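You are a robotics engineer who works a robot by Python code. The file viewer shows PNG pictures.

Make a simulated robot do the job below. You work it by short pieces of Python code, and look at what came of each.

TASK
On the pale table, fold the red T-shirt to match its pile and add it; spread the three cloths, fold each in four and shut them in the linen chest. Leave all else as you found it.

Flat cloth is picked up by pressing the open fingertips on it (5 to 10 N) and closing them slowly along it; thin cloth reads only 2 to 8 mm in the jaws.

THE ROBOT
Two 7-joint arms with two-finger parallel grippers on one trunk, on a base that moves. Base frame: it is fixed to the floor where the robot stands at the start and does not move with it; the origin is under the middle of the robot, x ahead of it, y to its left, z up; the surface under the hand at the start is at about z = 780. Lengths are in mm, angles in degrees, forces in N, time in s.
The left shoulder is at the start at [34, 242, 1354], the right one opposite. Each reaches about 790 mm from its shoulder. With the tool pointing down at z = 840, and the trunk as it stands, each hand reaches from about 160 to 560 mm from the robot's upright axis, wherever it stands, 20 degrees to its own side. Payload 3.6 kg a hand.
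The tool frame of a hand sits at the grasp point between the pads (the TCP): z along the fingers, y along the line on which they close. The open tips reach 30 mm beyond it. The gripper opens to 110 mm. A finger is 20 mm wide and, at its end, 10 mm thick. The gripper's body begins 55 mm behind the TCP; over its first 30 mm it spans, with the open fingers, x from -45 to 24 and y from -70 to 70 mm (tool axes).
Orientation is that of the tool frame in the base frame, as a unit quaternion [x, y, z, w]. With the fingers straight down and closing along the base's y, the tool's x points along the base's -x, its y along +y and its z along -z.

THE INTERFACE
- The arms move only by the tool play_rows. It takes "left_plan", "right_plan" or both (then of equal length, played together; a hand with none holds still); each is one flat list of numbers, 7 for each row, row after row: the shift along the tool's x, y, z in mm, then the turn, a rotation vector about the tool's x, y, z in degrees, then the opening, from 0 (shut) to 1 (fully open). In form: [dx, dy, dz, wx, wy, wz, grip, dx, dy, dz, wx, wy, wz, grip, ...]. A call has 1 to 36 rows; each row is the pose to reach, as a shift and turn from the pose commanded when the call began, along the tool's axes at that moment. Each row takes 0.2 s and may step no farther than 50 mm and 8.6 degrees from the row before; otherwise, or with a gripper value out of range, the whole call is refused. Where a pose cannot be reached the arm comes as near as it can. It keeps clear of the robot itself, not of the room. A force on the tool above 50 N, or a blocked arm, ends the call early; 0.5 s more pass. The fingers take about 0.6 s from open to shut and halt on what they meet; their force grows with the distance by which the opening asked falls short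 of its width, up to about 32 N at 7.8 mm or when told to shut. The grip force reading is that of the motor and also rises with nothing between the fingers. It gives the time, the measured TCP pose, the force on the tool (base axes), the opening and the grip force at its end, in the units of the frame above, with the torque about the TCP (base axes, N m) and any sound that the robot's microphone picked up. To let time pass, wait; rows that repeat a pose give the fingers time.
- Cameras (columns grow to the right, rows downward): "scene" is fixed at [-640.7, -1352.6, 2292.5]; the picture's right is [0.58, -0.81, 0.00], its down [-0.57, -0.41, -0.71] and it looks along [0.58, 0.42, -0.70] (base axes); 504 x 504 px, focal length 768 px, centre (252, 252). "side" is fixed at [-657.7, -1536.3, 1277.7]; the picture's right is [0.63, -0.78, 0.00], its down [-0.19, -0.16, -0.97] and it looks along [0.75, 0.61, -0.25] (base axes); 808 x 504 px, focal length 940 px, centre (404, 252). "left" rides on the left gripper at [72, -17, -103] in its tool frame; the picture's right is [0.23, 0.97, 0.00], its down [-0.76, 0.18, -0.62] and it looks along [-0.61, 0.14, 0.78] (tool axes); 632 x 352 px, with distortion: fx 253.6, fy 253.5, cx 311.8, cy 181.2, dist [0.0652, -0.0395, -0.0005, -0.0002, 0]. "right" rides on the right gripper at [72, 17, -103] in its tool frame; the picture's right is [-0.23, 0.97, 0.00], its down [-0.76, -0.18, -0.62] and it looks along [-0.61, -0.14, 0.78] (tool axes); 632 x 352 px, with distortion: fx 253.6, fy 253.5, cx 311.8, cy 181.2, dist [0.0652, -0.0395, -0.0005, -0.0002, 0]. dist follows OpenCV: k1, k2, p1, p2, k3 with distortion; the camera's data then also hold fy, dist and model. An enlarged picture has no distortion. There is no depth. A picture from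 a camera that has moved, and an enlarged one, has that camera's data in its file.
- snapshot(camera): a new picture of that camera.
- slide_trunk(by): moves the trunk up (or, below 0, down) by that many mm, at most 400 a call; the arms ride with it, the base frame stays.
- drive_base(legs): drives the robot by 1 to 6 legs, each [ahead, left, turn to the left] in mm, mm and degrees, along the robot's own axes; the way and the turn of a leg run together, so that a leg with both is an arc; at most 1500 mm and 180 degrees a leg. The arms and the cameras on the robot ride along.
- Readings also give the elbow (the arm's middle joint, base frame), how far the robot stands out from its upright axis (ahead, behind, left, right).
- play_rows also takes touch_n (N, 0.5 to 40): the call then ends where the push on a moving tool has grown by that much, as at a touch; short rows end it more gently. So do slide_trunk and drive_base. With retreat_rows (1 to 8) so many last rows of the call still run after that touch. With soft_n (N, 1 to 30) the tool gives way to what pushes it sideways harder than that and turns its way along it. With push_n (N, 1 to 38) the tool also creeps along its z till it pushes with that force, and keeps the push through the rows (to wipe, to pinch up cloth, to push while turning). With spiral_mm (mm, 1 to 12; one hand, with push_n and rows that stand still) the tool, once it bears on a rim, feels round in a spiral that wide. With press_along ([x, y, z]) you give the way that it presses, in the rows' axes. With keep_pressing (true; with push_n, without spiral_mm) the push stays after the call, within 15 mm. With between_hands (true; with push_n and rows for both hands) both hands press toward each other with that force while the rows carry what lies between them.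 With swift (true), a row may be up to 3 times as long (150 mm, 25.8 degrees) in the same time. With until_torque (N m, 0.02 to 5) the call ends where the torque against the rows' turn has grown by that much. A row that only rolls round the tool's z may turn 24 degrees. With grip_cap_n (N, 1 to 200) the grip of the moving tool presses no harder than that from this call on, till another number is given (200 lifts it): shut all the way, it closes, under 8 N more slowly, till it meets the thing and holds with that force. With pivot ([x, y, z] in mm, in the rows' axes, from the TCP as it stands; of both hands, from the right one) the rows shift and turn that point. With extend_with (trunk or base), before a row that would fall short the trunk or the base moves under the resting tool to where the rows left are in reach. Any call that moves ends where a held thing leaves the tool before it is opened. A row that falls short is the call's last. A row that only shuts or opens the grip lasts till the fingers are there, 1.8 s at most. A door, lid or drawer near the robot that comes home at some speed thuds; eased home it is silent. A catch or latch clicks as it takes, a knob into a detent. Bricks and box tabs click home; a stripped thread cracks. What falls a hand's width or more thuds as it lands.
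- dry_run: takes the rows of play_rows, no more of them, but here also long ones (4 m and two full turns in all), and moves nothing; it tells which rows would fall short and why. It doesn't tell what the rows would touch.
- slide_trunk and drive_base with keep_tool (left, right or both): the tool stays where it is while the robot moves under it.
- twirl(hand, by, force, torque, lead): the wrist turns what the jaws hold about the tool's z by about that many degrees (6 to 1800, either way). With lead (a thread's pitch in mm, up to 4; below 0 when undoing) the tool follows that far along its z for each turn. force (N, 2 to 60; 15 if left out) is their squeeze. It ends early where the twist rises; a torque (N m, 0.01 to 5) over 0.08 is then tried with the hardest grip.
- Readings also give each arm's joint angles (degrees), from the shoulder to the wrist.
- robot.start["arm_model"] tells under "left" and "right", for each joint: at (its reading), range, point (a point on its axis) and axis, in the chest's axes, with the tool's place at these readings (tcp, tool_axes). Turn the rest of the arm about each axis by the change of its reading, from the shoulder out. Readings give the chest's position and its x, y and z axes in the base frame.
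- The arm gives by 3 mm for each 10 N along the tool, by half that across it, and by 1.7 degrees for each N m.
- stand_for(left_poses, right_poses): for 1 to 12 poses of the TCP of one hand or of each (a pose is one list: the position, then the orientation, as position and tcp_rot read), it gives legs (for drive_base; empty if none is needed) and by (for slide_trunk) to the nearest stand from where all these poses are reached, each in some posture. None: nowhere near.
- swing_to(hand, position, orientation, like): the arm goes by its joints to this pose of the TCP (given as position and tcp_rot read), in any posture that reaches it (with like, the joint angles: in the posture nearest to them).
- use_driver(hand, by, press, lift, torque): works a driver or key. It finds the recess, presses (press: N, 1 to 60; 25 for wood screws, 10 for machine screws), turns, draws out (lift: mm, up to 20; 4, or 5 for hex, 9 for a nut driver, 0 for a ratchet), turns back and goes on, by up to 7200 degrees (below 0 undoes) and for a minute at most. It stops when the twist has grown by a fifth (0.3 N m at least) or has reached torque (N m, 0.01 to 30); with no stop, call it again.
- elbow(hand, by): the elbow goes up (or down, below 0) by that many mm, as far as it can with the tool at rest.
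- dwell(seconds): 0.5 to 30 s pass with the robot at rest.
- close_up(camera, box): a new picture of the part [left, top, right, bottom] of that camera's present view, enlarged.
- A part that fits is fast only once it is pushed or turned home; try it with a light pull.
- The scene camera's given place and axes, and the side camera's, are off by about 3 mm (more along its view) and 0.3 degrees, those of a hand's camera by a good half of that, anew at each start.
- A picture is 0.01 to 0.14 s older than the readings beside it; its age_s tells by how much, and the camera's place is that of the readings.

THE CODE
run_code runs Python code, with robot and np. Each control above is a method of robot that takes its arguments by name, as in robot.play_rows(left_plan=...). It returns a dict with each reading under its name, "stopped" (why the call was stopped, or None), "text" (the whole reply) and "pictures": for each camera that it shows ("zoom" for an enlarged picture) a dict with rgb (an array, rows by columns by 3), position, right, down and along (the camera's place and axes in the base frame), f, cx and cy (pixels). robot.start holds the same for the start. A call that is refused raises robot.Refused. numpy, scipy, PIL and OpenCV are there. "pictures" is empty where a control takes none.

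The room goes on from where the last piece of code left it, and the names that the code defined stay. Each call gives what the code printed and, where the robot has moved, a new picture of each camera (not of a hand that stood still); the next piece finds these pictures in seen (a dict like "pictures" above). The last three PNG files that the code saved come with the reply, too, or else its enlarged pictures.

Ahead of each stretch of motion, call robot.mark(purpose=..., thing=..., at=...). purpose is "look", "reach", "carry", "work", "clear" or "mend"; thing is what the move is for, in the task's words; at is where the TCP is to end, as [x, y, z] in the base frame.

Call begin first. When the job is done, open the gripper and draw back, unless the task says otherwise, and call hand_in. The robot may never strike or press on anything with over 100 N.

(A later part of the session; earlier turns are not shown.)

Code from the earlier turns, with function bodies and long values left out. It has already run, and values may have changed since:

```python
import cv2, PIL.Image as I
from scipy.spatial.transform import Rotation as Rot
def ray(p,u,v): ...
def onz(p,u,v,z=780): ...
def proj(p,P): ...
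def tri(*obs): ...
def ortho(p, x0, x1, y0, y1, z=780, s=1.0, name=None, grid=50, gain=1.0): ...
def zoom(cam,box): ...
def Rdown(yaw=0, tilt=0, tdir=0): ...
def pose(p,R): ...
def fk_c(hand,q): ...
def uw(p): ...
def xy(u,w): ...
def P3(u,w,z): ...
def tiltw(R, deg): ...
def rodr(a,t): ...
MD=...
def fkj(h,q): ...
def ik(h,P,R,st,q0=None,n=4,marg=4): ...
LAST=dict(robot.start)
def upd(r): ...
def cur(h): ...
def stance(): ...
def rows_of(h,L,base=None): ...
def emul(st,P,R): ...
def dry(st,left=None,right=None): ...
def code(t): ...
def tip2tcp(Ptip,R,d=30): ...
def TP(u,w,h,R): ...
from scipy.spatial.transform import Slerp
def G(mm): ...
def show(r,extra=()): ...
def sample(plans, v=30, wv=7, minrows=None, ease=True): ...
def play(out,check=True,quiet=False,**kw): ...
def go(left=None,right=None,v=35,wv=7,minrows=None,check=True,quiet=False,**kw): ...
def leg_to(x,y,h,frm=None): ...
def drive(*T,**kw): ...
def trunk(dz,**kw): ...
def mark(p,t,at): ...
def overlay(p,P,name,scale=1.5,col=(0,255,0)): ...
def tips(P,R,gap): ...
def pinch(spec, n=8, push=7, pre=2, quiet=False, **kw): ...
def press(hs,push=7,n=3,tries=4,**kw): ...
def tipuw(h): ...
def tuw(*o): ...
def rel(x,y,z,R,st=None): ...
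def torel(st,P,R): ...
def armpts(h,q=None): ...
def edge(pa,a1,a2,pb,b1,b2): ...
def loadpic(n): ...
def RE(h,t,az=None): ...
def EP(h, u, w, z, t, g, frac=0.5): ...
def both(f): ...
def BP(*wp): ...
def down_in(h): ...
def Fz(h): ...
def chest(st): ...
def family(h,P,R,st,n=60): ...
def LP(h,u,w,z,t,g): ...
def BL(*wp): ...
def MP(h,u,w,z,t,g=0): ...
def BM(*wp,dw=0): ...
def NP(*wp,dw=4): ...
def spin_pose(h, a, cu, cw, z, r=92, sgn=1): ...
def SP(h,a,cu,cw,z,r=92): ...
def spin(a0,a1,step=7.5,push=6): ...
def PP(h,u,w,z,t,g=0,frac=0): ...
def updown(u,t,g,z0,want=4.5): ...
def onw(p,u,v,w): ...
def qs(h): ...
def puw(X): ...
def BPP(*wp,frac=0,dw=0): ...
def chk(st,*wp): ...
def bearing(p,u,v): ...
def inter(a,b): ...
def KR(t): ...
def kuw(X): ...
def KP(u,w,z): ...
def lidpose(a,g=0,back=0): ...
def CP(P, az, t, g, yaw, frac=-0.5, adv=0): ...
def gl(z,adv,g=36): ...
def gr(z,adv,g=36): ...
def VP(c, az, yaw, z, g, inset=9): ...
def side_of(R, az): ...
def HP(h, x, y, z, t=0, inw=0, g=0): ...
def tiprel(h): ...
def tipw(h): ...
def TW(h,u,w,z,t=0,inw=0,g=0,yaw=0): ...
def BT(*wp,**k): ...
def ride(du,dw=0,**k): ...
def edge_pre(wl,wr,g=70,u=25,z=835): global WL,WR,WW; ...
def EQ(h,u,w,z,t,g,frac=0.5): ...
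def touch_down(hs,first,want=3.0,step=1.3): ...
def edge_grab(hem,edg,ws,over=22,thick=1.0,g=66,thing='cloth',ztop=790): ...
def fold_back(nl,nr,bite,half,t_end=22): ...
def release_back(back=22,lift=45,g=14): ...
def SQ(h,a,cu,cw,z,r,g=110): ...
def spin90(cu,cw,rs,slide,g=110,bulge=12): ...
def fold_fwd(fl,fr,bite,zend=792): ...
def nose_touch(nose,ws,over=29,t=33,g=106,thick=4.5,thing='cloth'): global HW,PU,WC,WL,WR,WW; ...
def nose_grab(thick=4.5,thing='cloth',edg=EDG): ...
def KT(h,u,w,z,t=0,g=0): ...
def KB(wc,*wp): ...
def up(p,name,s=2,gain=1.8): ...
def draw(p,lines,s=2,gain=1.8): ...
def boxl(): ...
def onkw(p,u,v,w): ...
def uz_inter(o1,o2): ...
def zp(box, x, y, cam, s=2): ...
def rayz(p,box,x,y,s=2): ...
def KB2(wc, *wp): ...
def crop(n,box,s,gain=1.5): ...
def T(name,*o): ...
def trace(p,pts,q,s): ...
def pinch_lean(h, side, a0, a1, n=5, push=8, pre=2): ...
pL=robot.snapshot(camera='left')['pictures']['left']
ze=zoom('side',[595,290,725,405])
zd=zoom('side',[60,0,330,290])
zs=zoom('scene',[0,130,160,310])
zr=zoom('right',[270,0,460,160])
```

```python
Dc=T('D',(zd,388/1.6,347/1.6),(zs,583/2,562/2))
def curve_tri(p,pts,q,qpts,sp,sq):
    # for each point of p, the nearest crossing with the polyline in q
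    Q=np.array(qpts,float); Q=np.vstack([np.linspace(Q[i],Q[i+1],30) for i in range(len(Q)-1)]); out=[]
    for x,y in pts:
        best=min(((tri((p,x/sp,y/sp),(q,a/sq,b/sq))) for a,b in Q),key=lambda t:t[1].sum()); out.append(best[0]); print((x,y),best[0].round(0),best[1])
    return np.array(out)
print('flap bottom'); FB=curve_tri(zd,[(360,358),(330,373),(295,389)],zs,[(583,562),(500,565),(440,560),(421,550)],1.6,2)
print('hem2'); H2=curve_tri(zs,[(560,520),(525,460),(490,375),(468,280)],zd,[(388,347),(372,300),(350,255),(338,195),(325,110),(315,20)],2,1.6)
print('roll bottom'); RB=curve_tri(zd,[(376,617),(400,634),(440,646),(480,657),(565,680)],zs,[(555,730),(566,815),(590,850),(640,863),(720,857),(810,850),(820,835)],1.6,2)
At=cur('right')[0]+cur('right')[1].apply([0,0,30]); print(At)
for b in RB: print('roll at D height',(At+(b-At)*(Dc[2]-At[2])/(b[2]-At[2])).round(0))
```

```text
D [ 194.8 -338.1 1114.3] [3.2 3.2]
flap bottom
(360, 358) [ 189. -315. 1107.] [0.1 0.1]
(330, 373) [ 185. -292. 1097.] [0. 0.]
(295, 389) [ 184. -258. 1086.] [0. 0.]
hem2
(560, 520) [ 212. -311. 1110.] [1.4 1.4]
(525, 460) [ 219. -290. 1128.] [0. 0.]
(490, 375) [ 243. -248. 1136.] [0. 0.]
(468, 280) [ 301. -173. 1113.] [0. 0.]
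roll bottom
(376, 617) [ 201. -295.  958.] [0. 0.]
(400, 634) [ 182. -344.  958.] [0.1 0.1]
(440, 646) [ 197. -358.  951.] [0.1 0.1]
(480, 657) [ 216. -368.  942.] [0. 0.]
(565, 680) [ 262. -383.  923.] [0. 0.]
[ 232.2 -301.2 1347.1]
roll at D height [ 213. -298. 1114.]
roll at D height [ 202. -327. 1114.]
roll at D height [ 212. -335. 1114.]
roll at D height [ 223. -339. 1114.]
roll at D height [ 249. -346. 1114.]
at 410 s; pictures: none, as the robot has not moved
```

```python
def LG(tip,az,t,g,roll=0):
    # left hand, fingers toward azimuth az, t from vertical, jaws closing level, camera below
    R=Rdown(az,t,az)*Rot.from_euler('z',roll,degrees=True); return (np.array(tip,float)-R.apply([0,0,30]),R,G(g))
def RT(tip,yaw,t=10,td=0,g=0):
    R=Rdown(yaw,t,td); return (np.array(tip,float)-R.apply([0,0,30]),R,G(g))
def chain(h,poses,st,q0=None):
    q=np.array(LAST[h+'_joint angles']) if q0 is None else q0; p0,R0=cur(h); p0=p0+[0,0,st[3]-stance()[3]]
    for P,R,*_ in poses:
        S=Slerp([0,1],Rot.concatenate([R0,R])); worst=0
        for f in np.linspace(0,1,9)[1:]:
            e,q,el=ik(h,p0+(P-p0)*f,S([f])[0],st,q0=q,n=1); worst=max(worst,e)
        print(h,'worst',worst,q.round(0),el.round(0)); p0,R0=P,R
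    return q
print(LAST['left_joint angles'],LAST['right_joint angles'],[j['range'] for j in robot.start['arm_model']['left']['joints']] if 'joints' in robot.start['arm_model']['left'] else robot.start['arm_model']['left'].keys())
st=(-245.4,-191.9,-3,50)
chain('right',[RT((320,-300,1270),0,15),RT((330,-270,1160),-20,12),RT((330,-210,1140),-45,12)],st)
for az in (0,-30,-60):
    a=np.array([np.cos(np.radians(az)),np.sin(np.radians(az)),0]); D_=np.array([310,-160,910.])
    chain('left',[LG(D_-a*90+[0,0,30],az,60,40),LG(D_+a*20,az,65,40),HP('left',500,120,1195,5,15)],st)
```

```text
[65.9, 18.9, -73.2, 78.0, 96.1, -108.9, -0.2] [96.8, 25.5, -88.2, 97.3, 117.9, -108.4, 16.7] dict_keys(['at', 'range', 'point', 'axis', 'slides', 'tcp', 'tool_axes'])
right worst 0 [105.  17. -98.  74. 121. -98.  84.] [  68. -514. 1475.]
right worst 0.2 [  95.    9. -103.   65.  114.  -87.   99.] [  84. -474. 1419.]
right worst 0.1 [  93.   -2. -106.   54.  116.  -84.  123.] [  86. -414. 1408.]
left worst 0.1 [ 16.  13. -64.  88. -19. -75. 103.] [-105.   89. 1110.]
left worst 0.5 [ 31.   4. -67.  54. -30. -56. 115.] [ -35.   34. 1140.]
left worst 0.3 [ 89.  36. -86.  93. 120. -92.  -5.] [  75.  194. 1395.]
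left worst 0.3 [  7.  26. -42.  95.   2. -29.  40.] [-145.  165. 1119.]
left worst 0 [ 22.   9. -42.  59.  -8.  -8.  35.] [ -70.   69. 1121.]
left worst 0.5 [ 98.  36. -99.  93. 123. -82. -10.] [  75.  193. 1432.]
left worst 0.5 [ 21.  32. -42.  74. 109. -38. -64.] [ -78.  190. 1154.]
left worst 0.1 [ 32.   8. -34.  39. 118. -43. -88.] [ -19.   64. 1150.]
left worst 0.1 [  80.   35.  -73.   93.  117. -103.   -1.] [  74.  189. 1359.]
at 410 s; pictures: none, as the robot has not moved
```

```python
st=stance()
chain('right',[RT((315,-300,1320),10,15),RT((325,-280,1180),-20,12),RT((320,-205,1140),-45,12)],st)
for az,t in ((0,60),(-15,55),(-30,50),(-45,55)):
    a=np.array([np.cos(np.radians(az)),np.sin(np.radians(az)),0]); D_=np.array([305,-155,910.])
    print(az,t); chain('left',[LG((190,-120,990),-10,55,40),LG(D_-a*50+[0,0,10],az,t,40),LG(D_+a*20,az,t,40),HP('left',500,120,1195,5,15)],st)
print(MD['left']['range'] if 'range' in MD['left'] else MD['left'])
```

```text
right worst 0.5 [ 97.  18. -96.  76. 114. -95.  74.] [  67. -518. 1540.]
right worst 0.4 [  84.   10. -102.   62.  104.  -81.   96.] [  76. -474. 1466.]
right worst 0.3 [  79.   -5. -104.   46.  103.  -77.  119.] [  71. -394. 1439.]
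0 60
left worst 0.2 [  7.  21. -56.  90. -21. -55.  88.] [-148.  133. 1209.]
left worst 0.2 [ 20.  -3. -57.  40. -53. -47. 122.] [ -90.    2. 1218.]
left worst 35.1 [ 30. -12. -35.  17. -86. -30. 131.] [ -21.  -60. 1277.]
left worst 0.3 [  56.   29.  -57.   89.  100. -107.   -7.] [  45.  164. 1359.]
-15 55
left worst 0.2 [  7.  21. -56.  90. -21. -55.  88.] [-148.  133. 1209.]
left worst 0.5 [ 20.   9. -60.  54. -39. -31.  98.] [ -86.   67. 1216.]
left worst 8.0 [ 36.  -9. -68.  11. -76. -18. 142.] [ -23.  -35. 1265.]
left worst 0.2 [ 103.   27. -128.   89.  124.  -51.  -26.] [  84.  154. 1550.]
-30 50
left worst 0.2 [  7.  21. -56.  90. -21. -55.  88.] [-148.  133. 1209.]
left worst 0 [ 28.  18. -72.  56. -16. -18.  76.] [ -51.  109. 1240.]
left worst 4.8 [ 37.  -7. -43.  11. -37.   7.  56.] [  -9.  -19. 1271.]
left worst 96.3 [  80.   -5. -116.    6.  -86.  109.   62.] [  91.  -21. 1440.]
-45 55
left worst 0.2 [  7.  21. -56.  90. -21. -55.  88.] [-148.  133. 1209.]
left worst 0.4 [ 28.  17. -62.  44. -41.  13.  69.] [ -50.  105. 1239.]
left worst 25.9 [ 33.  -4. -22.  16. -80.  25.  61.] [   6.   -7. 1282.]
left worst 0.5 [  69.   34.  -77.   89. -129.   90.  117.] [  60.  183. 1413.]
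{'p': array([[  19.5,  173.8,    0.2],
       [  19.5,  241.8,    0.2],
       [  49.2,  232.5,  -88.1],
       [ 143.6,  199.7, -284.4],
       [ 231.9,  161.8, -274.1],
       [ 396. ,   89.4, -195.5],
       [ 398.3,   89.4, -250.4]]), 'a': array([[ 0. , -1. ,  0. ],
       [ 0.9,  0. ,  0.3],
       [-0.3,  0.1,  0.9],
       [-0.4, -0.9, -0. ],
       [-0.8,  0.4, -0.4],
       [-0.9, -0.1,  0.5],
       [-0. , -0. ,  1. ]]), 'at': array([  18.6,   -5.7,  -22.4,   94.4,   59. , -145.2,   81.4]), 'rg': array([[ -66.,  170.],
       [ -23.,  147.],
       [-147.,  147.],
       [   2.,  144.],
       [-164.,  164.],
       [-164.,  164.],
       [-172.,  172.]]), 'tcp': array([ 404.1,   89.6, -385.3]), 'T': array([[-1., -0.,  0.],
       [-0.,  1.,  0.],
       [-0.,  0., -1.]])}
at 410 s; pictures: none, as the robot has not moved
```

```python
mark('reach','white cloth, second corner',(270,-160,925))
go(right=[RT((285,-310,1350),45,15),RT((330,-320,1335),-5,15)],left=[LG((235,-105,1130),-45,30,34,0) if False else (np.array([215,-105,1160.]),Rdown(-50,30,-5),G(34)),LG((185,-110,1105),-10,55,38)],v=34,wv=7.5,quiet=True)
trunk(40)
go(right=[RT((328,-275,1175),-22,13),RT((322,-210,1145),-42,12)],v=22,wv=5)
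pL=robot.snapshot(camera='left')['pictures']['left']; I.fromarray(up(pL,'',2,1.6)).save('a.png')
zd=zoom('side',[60,40,330,320]); I.fromarray(up(zd,'',1.6,1.6)).save('b.png')
zr=zoom('right',[180,0,500,178]); I.fromarray(up(zr,'',2,1.7)).save('c.png')
print(LAST['left_joint angles'],LAST['right_joint angles'])
```

```text
trunk (-245.4, -192.1, -3.0, 39.799999999999955) None
t=417.5 stopped=None
  left p=[161.2, -106.1, 1012.4] F=[0.6, -1.7, 1.6] gap=37.7 gf=0.0
  right p=[316.1, -210.0, 1173.5] F=[0.0, -0.9, -0.2] gap=2.2 gf=31.7
  right joints allow a turn about the tool's z of: [50.0, -300.0]
[-6.1, 12.2, -32.7, 116.1, -4.7, -64.6, 52.1] [89.8, 0.1, -94.5, 56.5, 109.7, -93.9, 125.4]
at 419 s; pictures: scene, right, left, side, a.png, b.png, c.png
```

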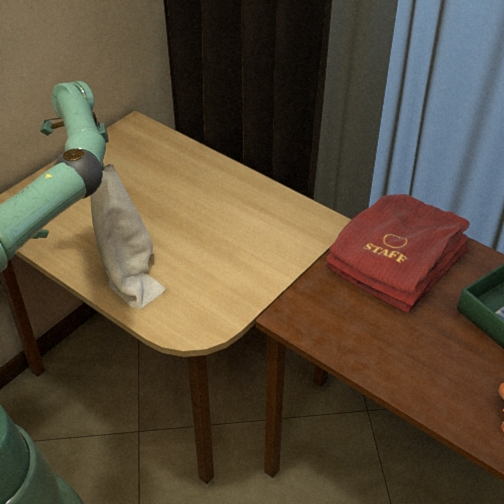

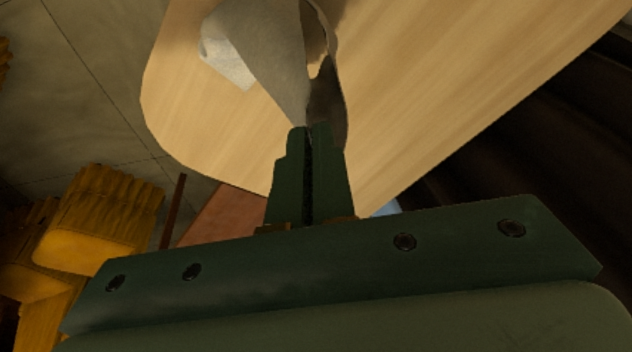

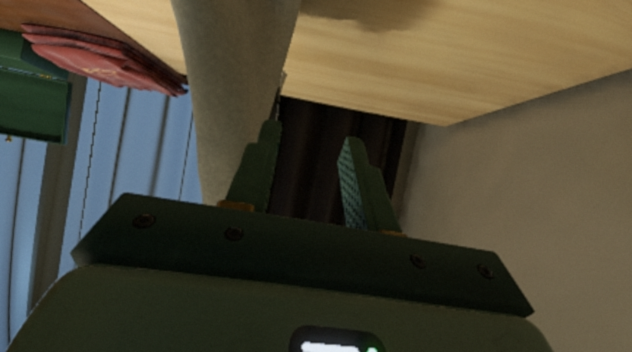

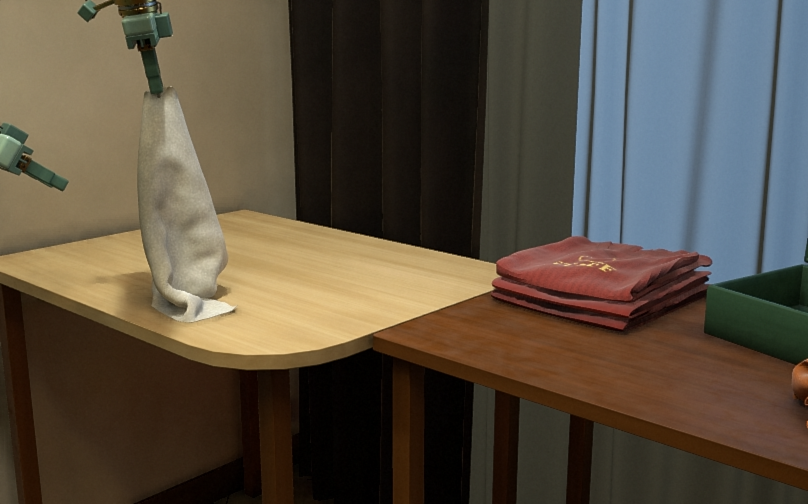

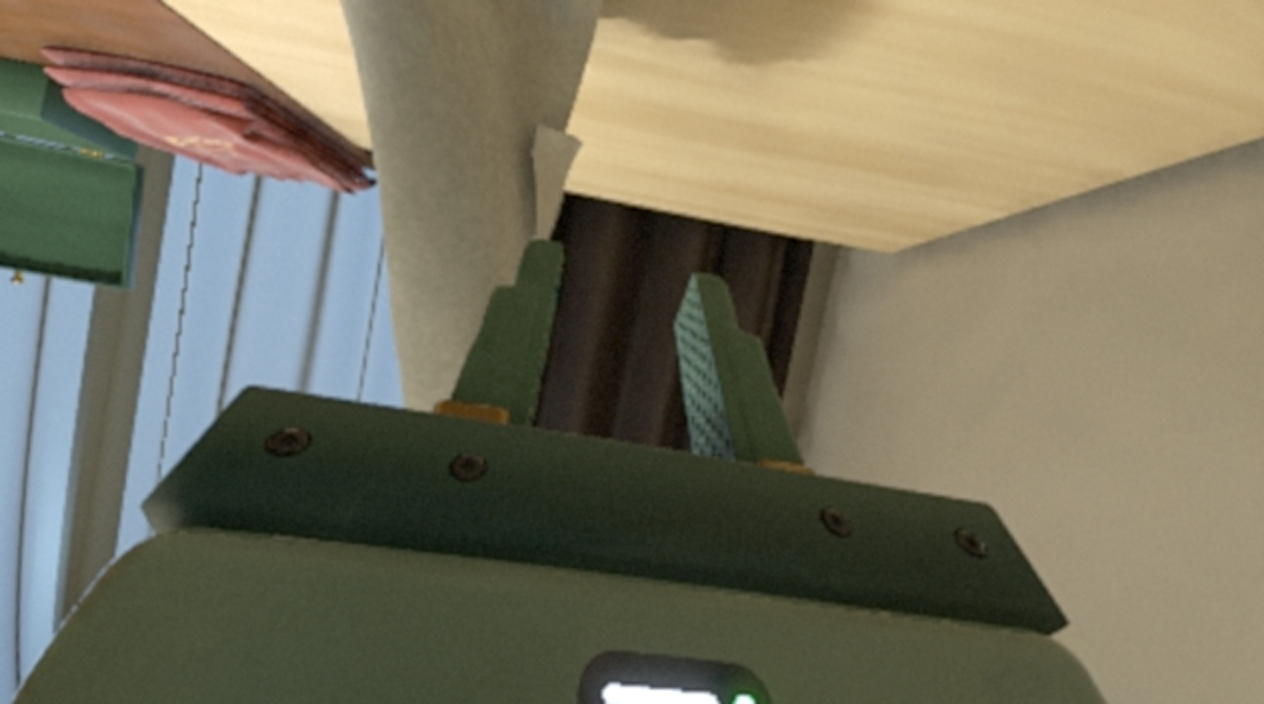

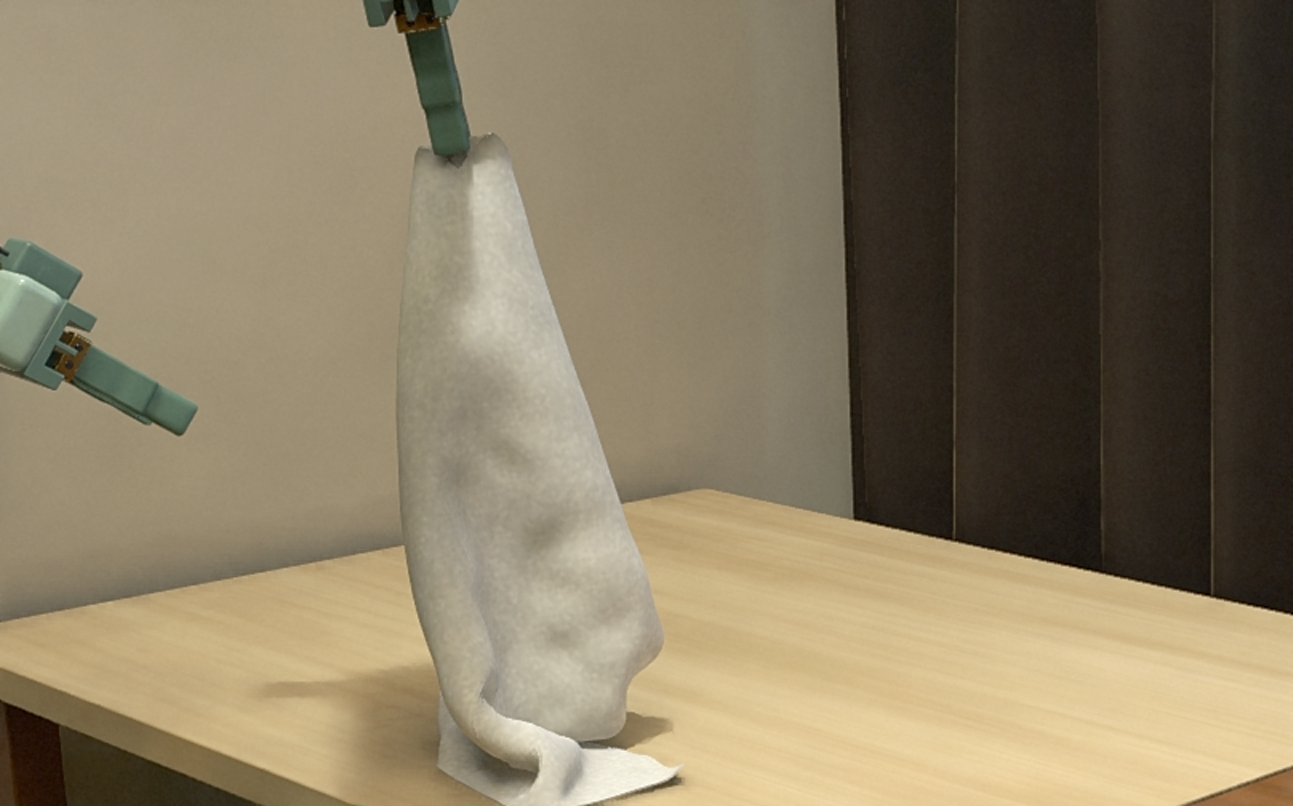

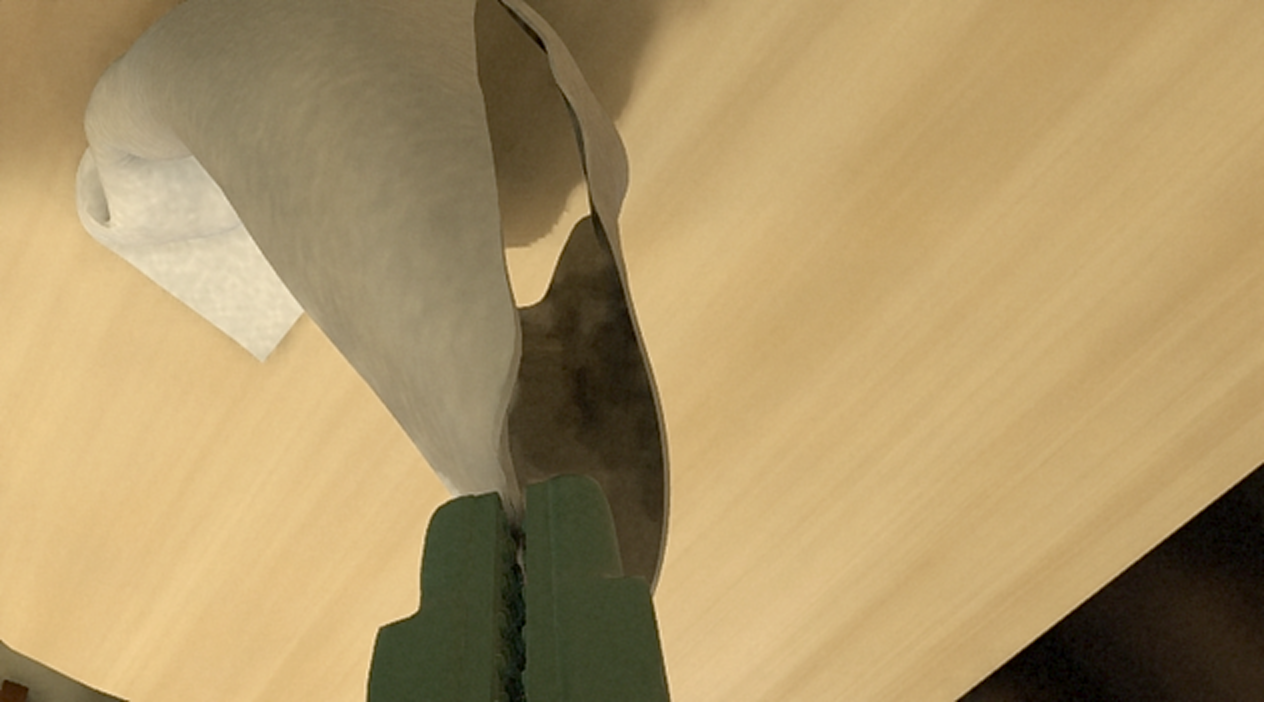

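```python
PL2=pL
zl=zoom('left',[220,20,340,130]); I.fromarray(up(zl,'',2.5,1.9)).save('a.png')
zr=zoom('right',[270,0,370,70]); I.fromarray(up(zr,'',2,2.0)).save('b.png')
zs=zoom('scene',[50,160,190,320]); I.fromarray(up(zs,'',2,1.6)).save('c.png')
print(zl['position'],zr['position'])
```

```text
[  34.2 -101.1 1013.1] [ 254.  -148.7 1266.2]
at 421 s; pictures: a.png, b.png, c.png
```

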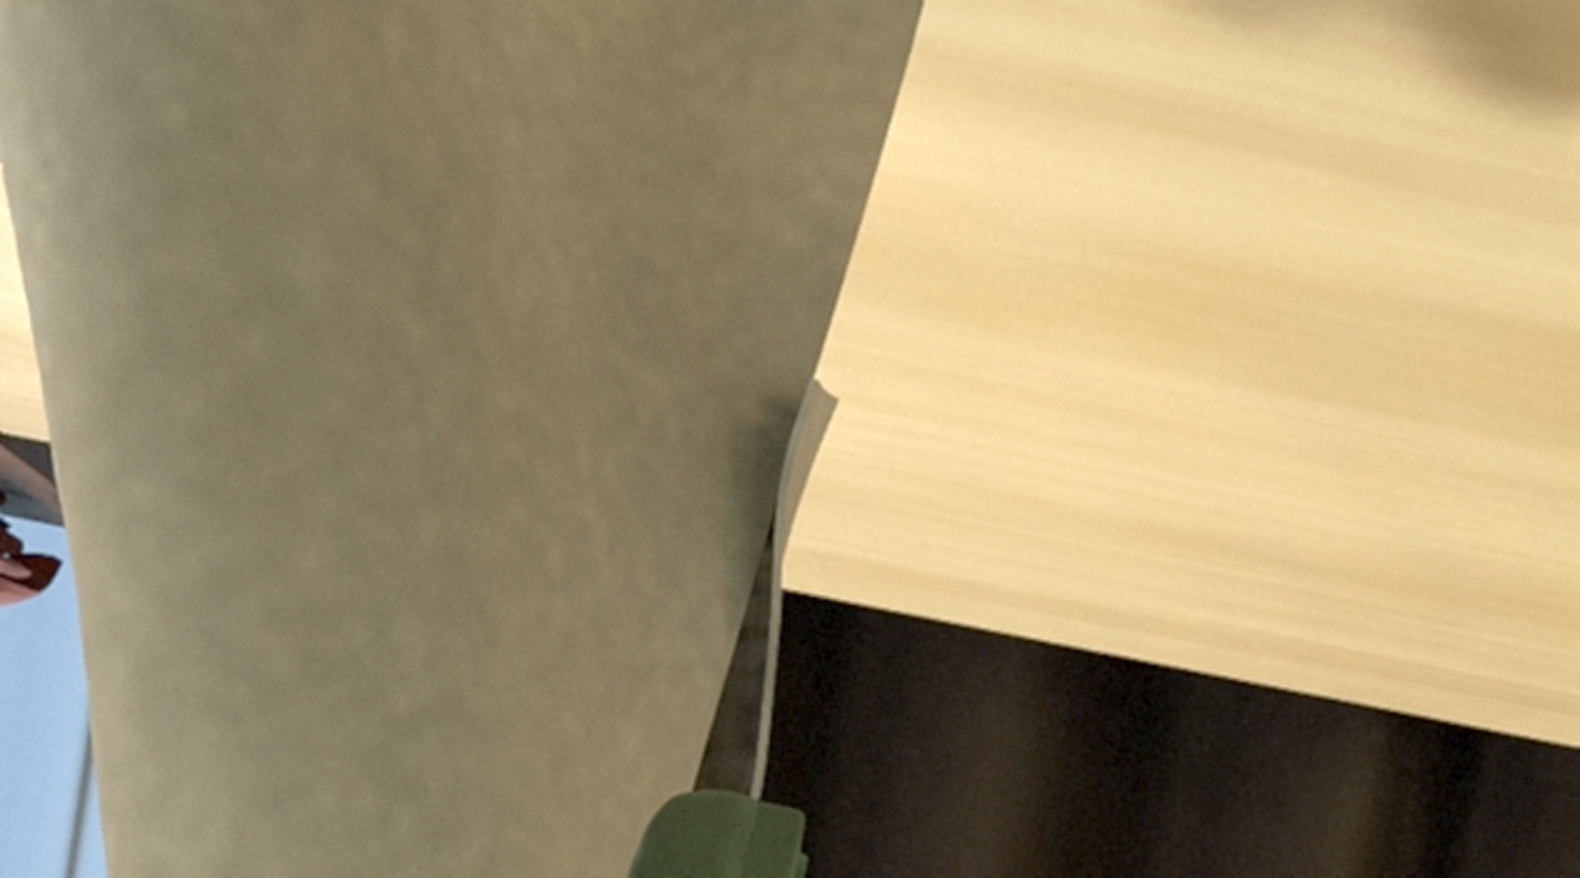

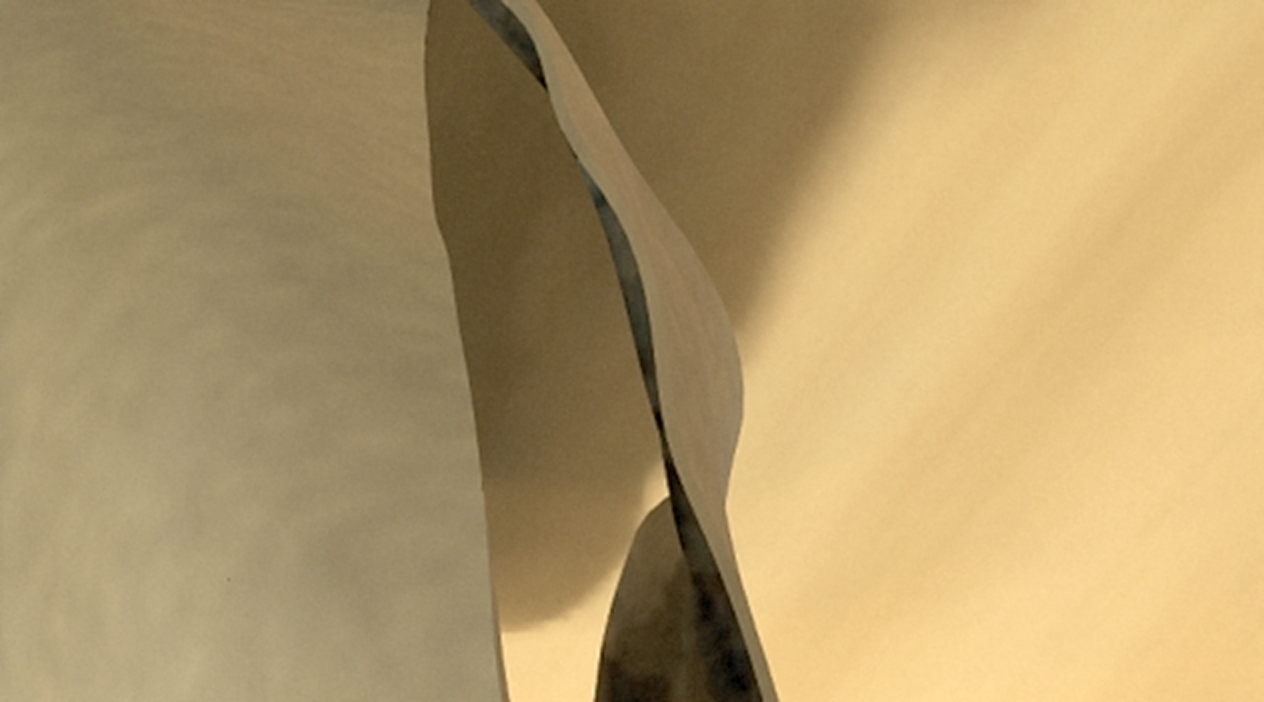

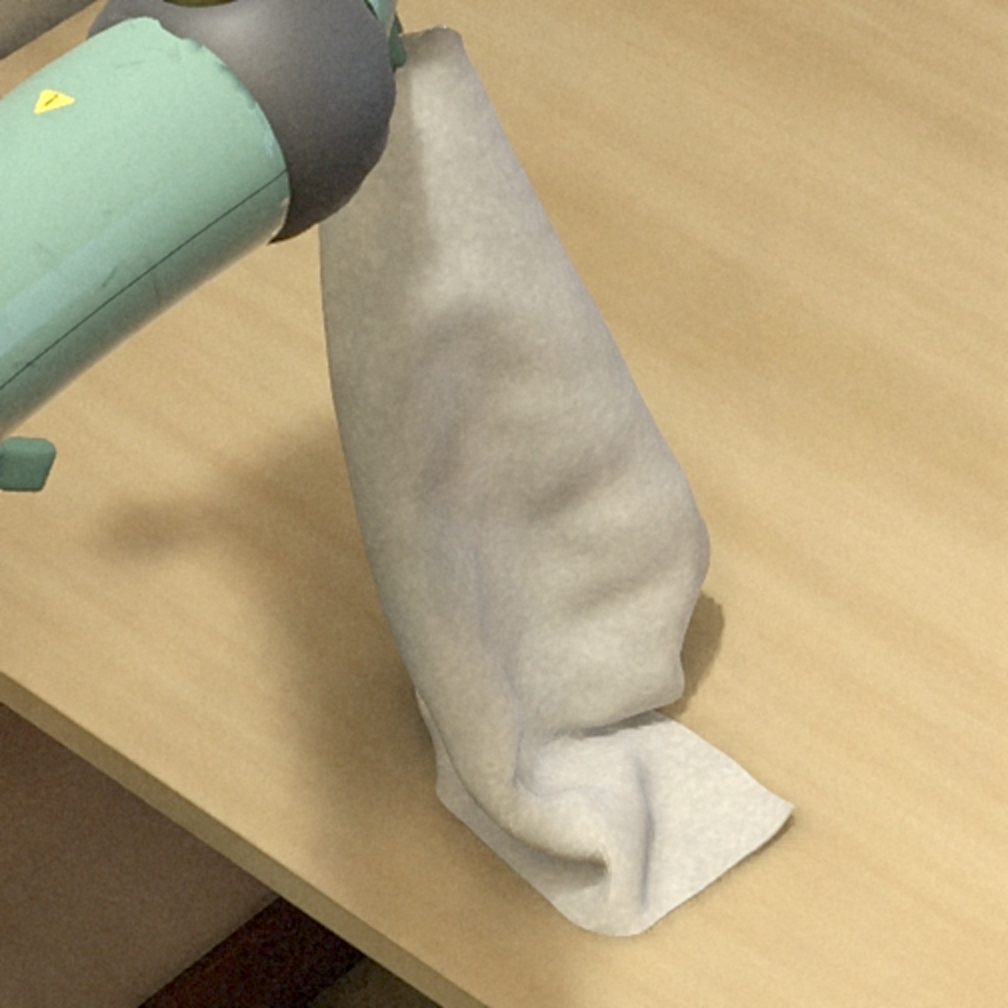

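```python
for z in (900,910,920,930):
    X=onz(zl,815/2.5,378/2.5,z); print(z,X.round(0),(proj(zr,X)*2).round(0))
print('hem2'); H2=curve_tri(zl,[(795,430),(780,490),(775,600),(765,720),(758,790)],zr,[(470,-40),(505,0),(540,50),(555,110),(590,170),(635,260),(655,380),(675,480),(740,600),(770,700)],2.5,2)
print('C side silhouette from top');
for x,y in((428,0),(435,200),(465,380),(485,520)): print([onz(zr,x/2,y/2,z).round(0).tolist() for z in (800,860,915)])
for x,y in((505,0),(540,50),(600,130),(700,270),(743,380)): print([onz(zr,x/2,y/2,z).round(0).tolist() for z in (890,915)])
print('tail',onz(zs,220,397,783),onz(zs,395,403,783),onz(zs,310,467,783))
```

```text
900 [ 348. -170.  900.] [572.  42.]
910 [ 320. -164.  910.] [ 416. -159.]
920 [ 292. -158.  920.] [ 232. -396.]
930 [ 265. -152.  930.] [  12. -681.]
hem2
(795, 430) [ 333. -169.  913.] [0.7 0.7]
(780, 490) [ 333. -170.  922.] [0.3 0.3]
(775, 600) [ 328. -167.  938.] [1.3 1.3]
(765, 720) [ 325. -166.  956.] [2. 2.]
(758, 790) [ 324. -165.  965.] [2.3 2.3]
C side silhouette from top
[[352.0, -184.0, 800.0], [340.0, -179.0, 860.0], [328.0, -175.0, 915.0]]
[[368.0, -205.0, 800.0], [353.0, -198.0, 860.0], [340.0, -191.0, 915.0]]
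[[386.0, -223.0, 800.0], [369.0, -214.0, 860.0], [353.0, -205.0, 915.0]]
[[401.0, -239.0, 800.0], [382.0, -228.0, 860.0], [364.0, -217.0, 915.0]]
[[341.0, -172.0, 890.0], [335.0, -170.0, 915.0]]
[[348.0, -174.0, 890.0], [341.0, -172.0, 915.0]]
[[359.0, -176.0, 890.0], [352.0, -175.0, 915.0]]
[[379.0, -182.0, 890.0], [371.0, -180.0, 915.0]]
[[392.0, -189.0, 890.0], [383.0, -186.0, 915.0]]
tail [ 281.4 -220.2  783. ] [ 363.  -345.9  783. ] [ 266.6 -335.6  783. ]
at 421 s; pictures: none, as the robot has not moved
```

```python
st=stance()
chain('right',[RT((322,-165,1135),-48,12)],st)
for az,t in ((-10,75),(-20,75),(-30,78),(-40,78),(-20,60)):
    a=np.array([np.cos(np.radians(az)),np.sin(np.radians(az)),0]); D_=np.array([330,-130,905.])
    print(az,t); chain('left',[LG(D_-a*60+[0,0,10],az,t,36),LG(D_+a*25,az,t,36),LG((300,-90,1050),-50,55,0),HP('left',500,130,1195,5,0)],st)
```

```text
right worst 0.1 [ 89.  -8. -95.  48. 109. -93. 131.] [  82. -378. 1377.]
-10 75
left worst 0.3 [  0.  -0. -22.  74. -90. -17. 102.] [-180.   33. 1082.]
left worst 0.5 [ 21.  -1. -31.  48. -99. -23. 127.] [ -75.   19. 1108.]
left worst 0.5 [  73.   48. -106.   97.   37.  -12.   46.] [  27.  248. 1314.]
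left worst 0.2 [ 123.   19. -133.   91.  138.  -69.  -17.] [  71.  113. 1536.]
-20 75
left worst 0.2 [ -0.   1. -15.  75. -58.   3.  57.] [-181.   44. 1082.]
left worst 0.5 [ 17. -11.   1.  49. -62.  15.  39.] [ -91.  -16. 1108.]
left worst 0.2 [  78.   46. -113.   97.   19.  -10.   67.] [  35.  243. 1330.]
left worst 0.5 [ 123.   19. -133.   91.  138.  -69.  -17.] [  71.  113. 1536.]
-30 78
left worst 0.2 [  4.  11. -22.  70. -41.  14.  43.] [-154.   93. 1088.]
left worst 0.5 [ 22.  -1. -16.  42. -43.  24.  31.] [ -67.   28. 1111.]
left worst 0.4 [  80.   46. -116.   97.    8.  -10.   79.] [  40.  241. 1337.]
left worst 0.4 [ 123.   19. -133.   91.  138.  -69.  -17.] [  71.  113. 1536.]
-40 78
left worst 0.1 [ 14.  22. -37.  65. -25.  22.  36.] [-110.  142. 1110.]
left worst 0.5 [ 29.   7. -38.  35. -27.  32.  29.] [ -33.   59. 1129.]
left worst 0.4 [  81.   46. -117.   97.    7.  -10.   80.] [  40.  240. 1337.]
left worst 0.4 [ 123.   19. -133.   91.  138.  -69.  -17.] [  71.  113. 1536.]
-20 60
left worst 0 [  9.  17. -38.  85.  -9. -31.  49.] [-134.  119. 1096.]
left worst 0.5 [ 24.   8. -40.  61. -10. -22.  47.] [ -59.   67. 1116.]
left worst 0.4 [ 59.  49. -86.  97.  60. -21.  18.] [   3.  252. 1273.]
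left worst 0.2 [ 105.   28. -105.   91.  125.  -94.   -1.] [  88.  155. 1453.]
at 421 s; pictures: none, as the robot has not moved
```

```python
go(right=[RT((328,-163,1140),-46,12)],left=[LG((262,-108,925),-16,62,34)],v=20,wv=4)
robot.dwell(seconds=0.8)
zl=zoom('left',[200,30,420,160]); I.fromarray(up(zl,'',2.5,1.9)).save('a.png')
zr=zoom('right',[240,0,400,90]); I.fromarray(up(zr,'',2,2.0)).save('b.png')
zd=zoom('side',[40,150,260,330]); I.fromarray(up(zd,'',1.6,1.6)).save('c.png')
print(LAST['left_joint angles'])
```

```text
t=422.5 stopped=None
  left p=[236.4, -100.5, 939.3] F=[1.2, -2.1, 2.0] gap=34.8 gf=0.0
  right p=[321.2, -162.8, 1168.6] F=[0.2, -0.5, -0.1] gap=2.2 gf=32.0
  left joints allow a turn about the tool's z of: [330.0, -80.0] | right joints allow a turn about the tool's z of: [50.0, -300.0]
[4.9, 14.1, -33.9, 88.4, -15.9, -32.7, 52.2]
at 424 s; pictures: scene, right, left, side, a.png, b.png, c.png
```

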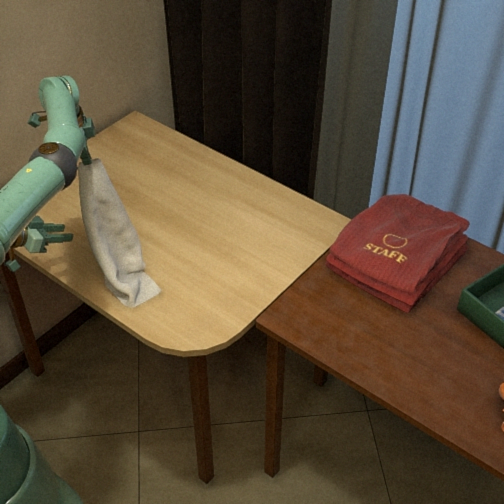

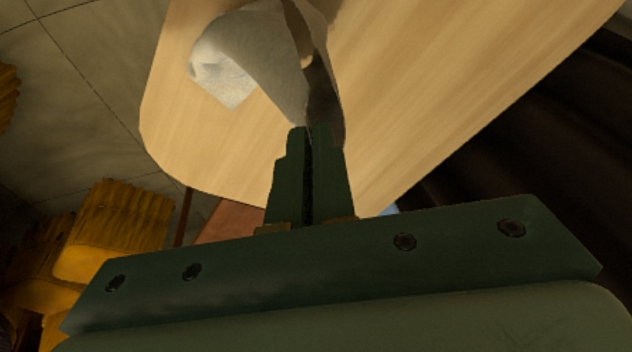

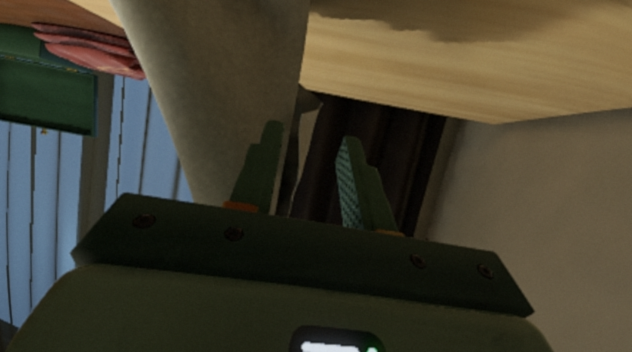

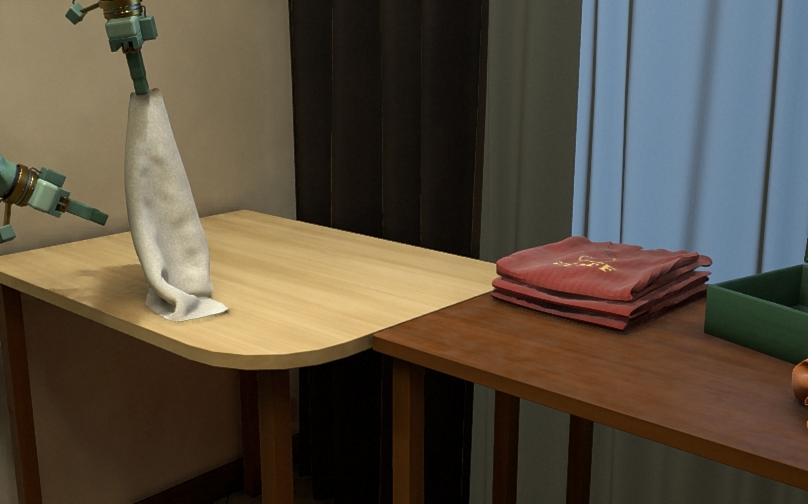

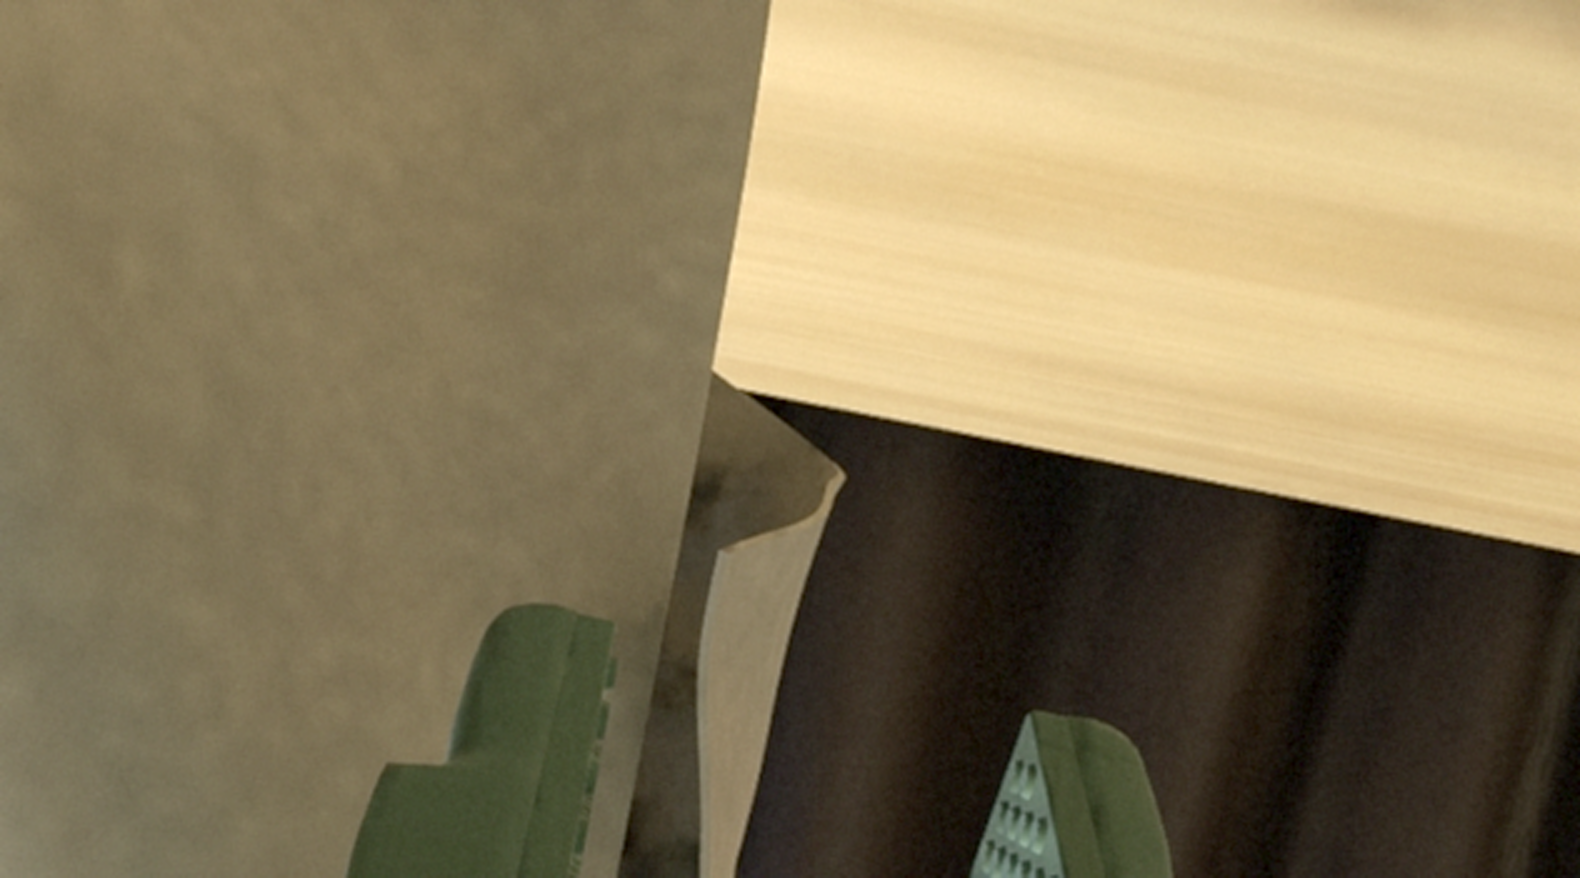

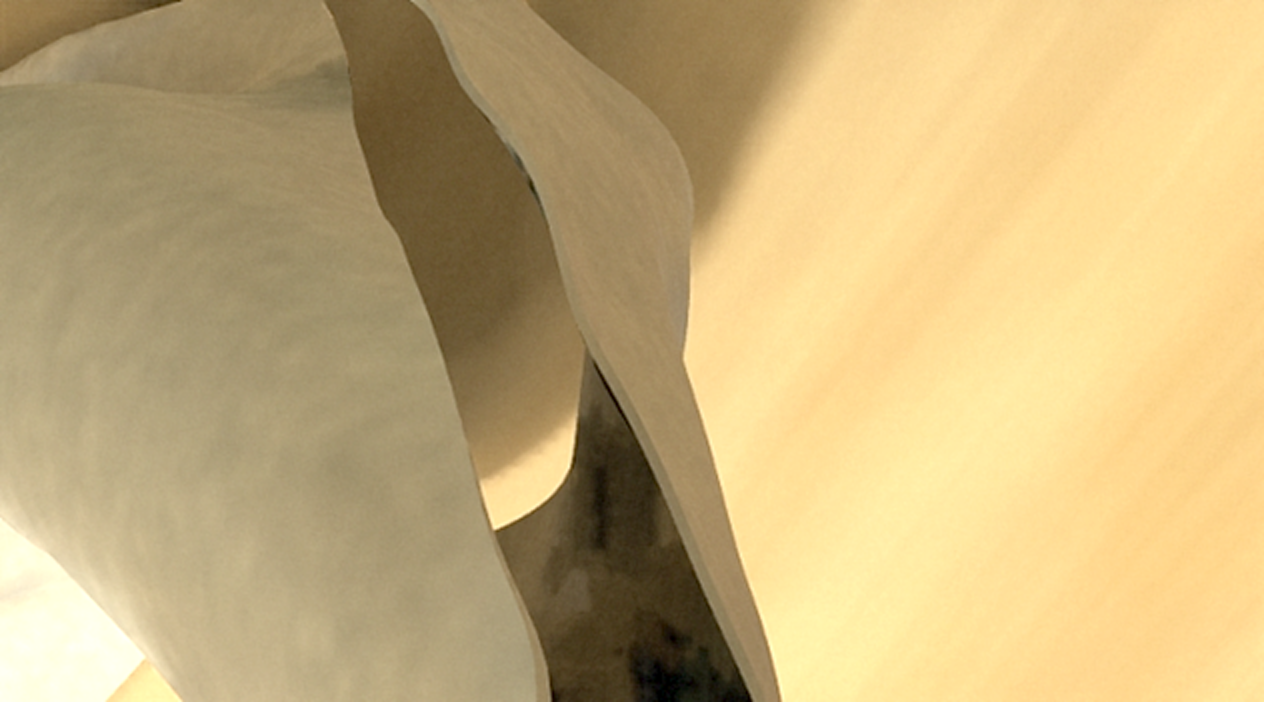

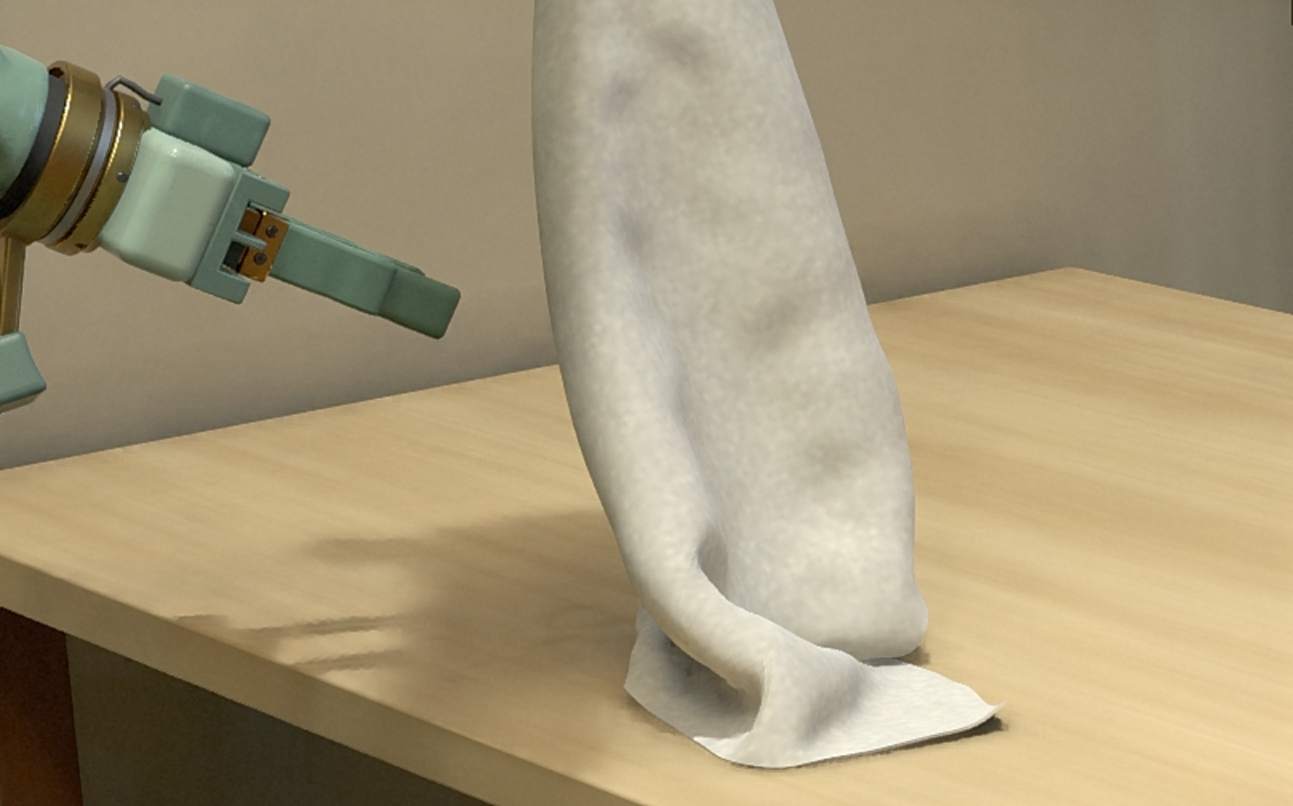

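```python
print(zl['position'],zr['position'])
print('hem2'); H2=curve_tri(zl,[(720,550),(703,620),(698,720),(702,870)],zr,[(300,-130),(360,-60),(420,0),(440,30),(465,85),(510,140),(545,210),(575,310),(600,370),(660,480),(750,690)],2.5,2)
for x in (320,330,340):
    d=ray(zl,720/2.5,550/2.5); X=zl['position']+d*(x-zl['position'][0])/d[0]; print(X.round(0),(proj(zr,X)*2).round(0))
print('bottom hem'); curve_tri(zl,[(770,533),(810,517),(830,490),(845,478)],zr,[(460,-70),(530,5),(600,70),(670,135),(692,200),(685,350)],2.5,2)
d=ray(zl,680/2.5,550/2.5); print('C silhouette az',np.degrees(np.arctan2(d[1],d[0])))
for x,y in((325,0),(350,90),(385,210),(430,320)): print([onz(zr,x/2,y/2,z).round(0).tolist() for z in (800,860,915)])
```

```text
[111.4 -82.6 924.2] [ 262.1  -98.6 1261.8]
hem2
(720, 550) [ 350. -139.  904.] [0. 0.]
(703, 620) [ 352. -140.  914.] [0. 0.]
(698, 720) [ 341. -136.  927.] [0. 0.]
(702, 870) [ 310. -124.  943.] [0. 0.]
[ 320. -132.  907.] [351. -33.]
[ 330. -134.  906.] [404.  24.]
[ 340. -137.  905.] [454.  78.]
bottom hem
(770, 533) [ 389. -141.  897.] [0.1 0.1]
(810, 517) [ 386. -135.  894.] [0.1 0.1]
(830, 490) [ 384. -132.  889.] [0. 0.]
(845, 478) [ 344. -123.  893.] [0. 0.]
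C silhouette az -14.555272049311993
[[335.0, -149.0, 800.0], [326.0, -143.0, 860.0], [317.0, -136.0, 915.0]]
[[346.0, -160.0, 800.0], [335.0, -152.0, 860.0], [325.0, -144.0, 915.0]]
[[362.0, -175.0, 800.0], [349.0, -165.0, 860.0], [337.0, -156.0, 915.0]]
[[380.0, -188.0, 800.0], [364.0, -176.0, 860.0], [350.0, -166.0, 915.0]]
at 424 s; pictures: none, as the robot has not moved
```

```python
ZLa=zl
Rr=Rot.from_rotvec(np.array([np.sin(np.radians(134)),-np.cos(np.radians(134)),0])*np.radians(13))*cur('right')[1]
tip=np.array([328,-160,1140.])
go(right=[(tip-Rr.apply([0,0,30]),Rr,0)],left=[LG((278,-101,934),-20,60,34)],v=12,wv=3)
robot.dwell(seconds=0.6)
zl=zoom('left',[200,30,420,160]); I.fromarray(up(zl,'',2.5,1.9)).save('a.png')
zr=zoom('right',[230,0,410,110]); I.fromarray(up(zr,'',2,1.8)).save('b.png')
print(LAST['left_joint angles'])
```

```text
t=425.4 stopped=None
  left p=[253.5, -93.1, 948.6] F=[0.8, -1.7, 2.3] gap=34.8 gf=0.1
  right p=[326.7, -165.0, 1169.6] F=[-0.4, -0.1, 0.0] gap=2.2 gf=32.2
  left joints allow a turn about the tool's z of: [330.0, -100.0] | right joints allow a turn about the tool's z of: [60.0, -280.0]
[10.8, 20.0, -38.8, 88.3, -4.3, -33.5, 48.8]
at 427 s; pictures: scene, right, left, side, a.png, b.png
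```

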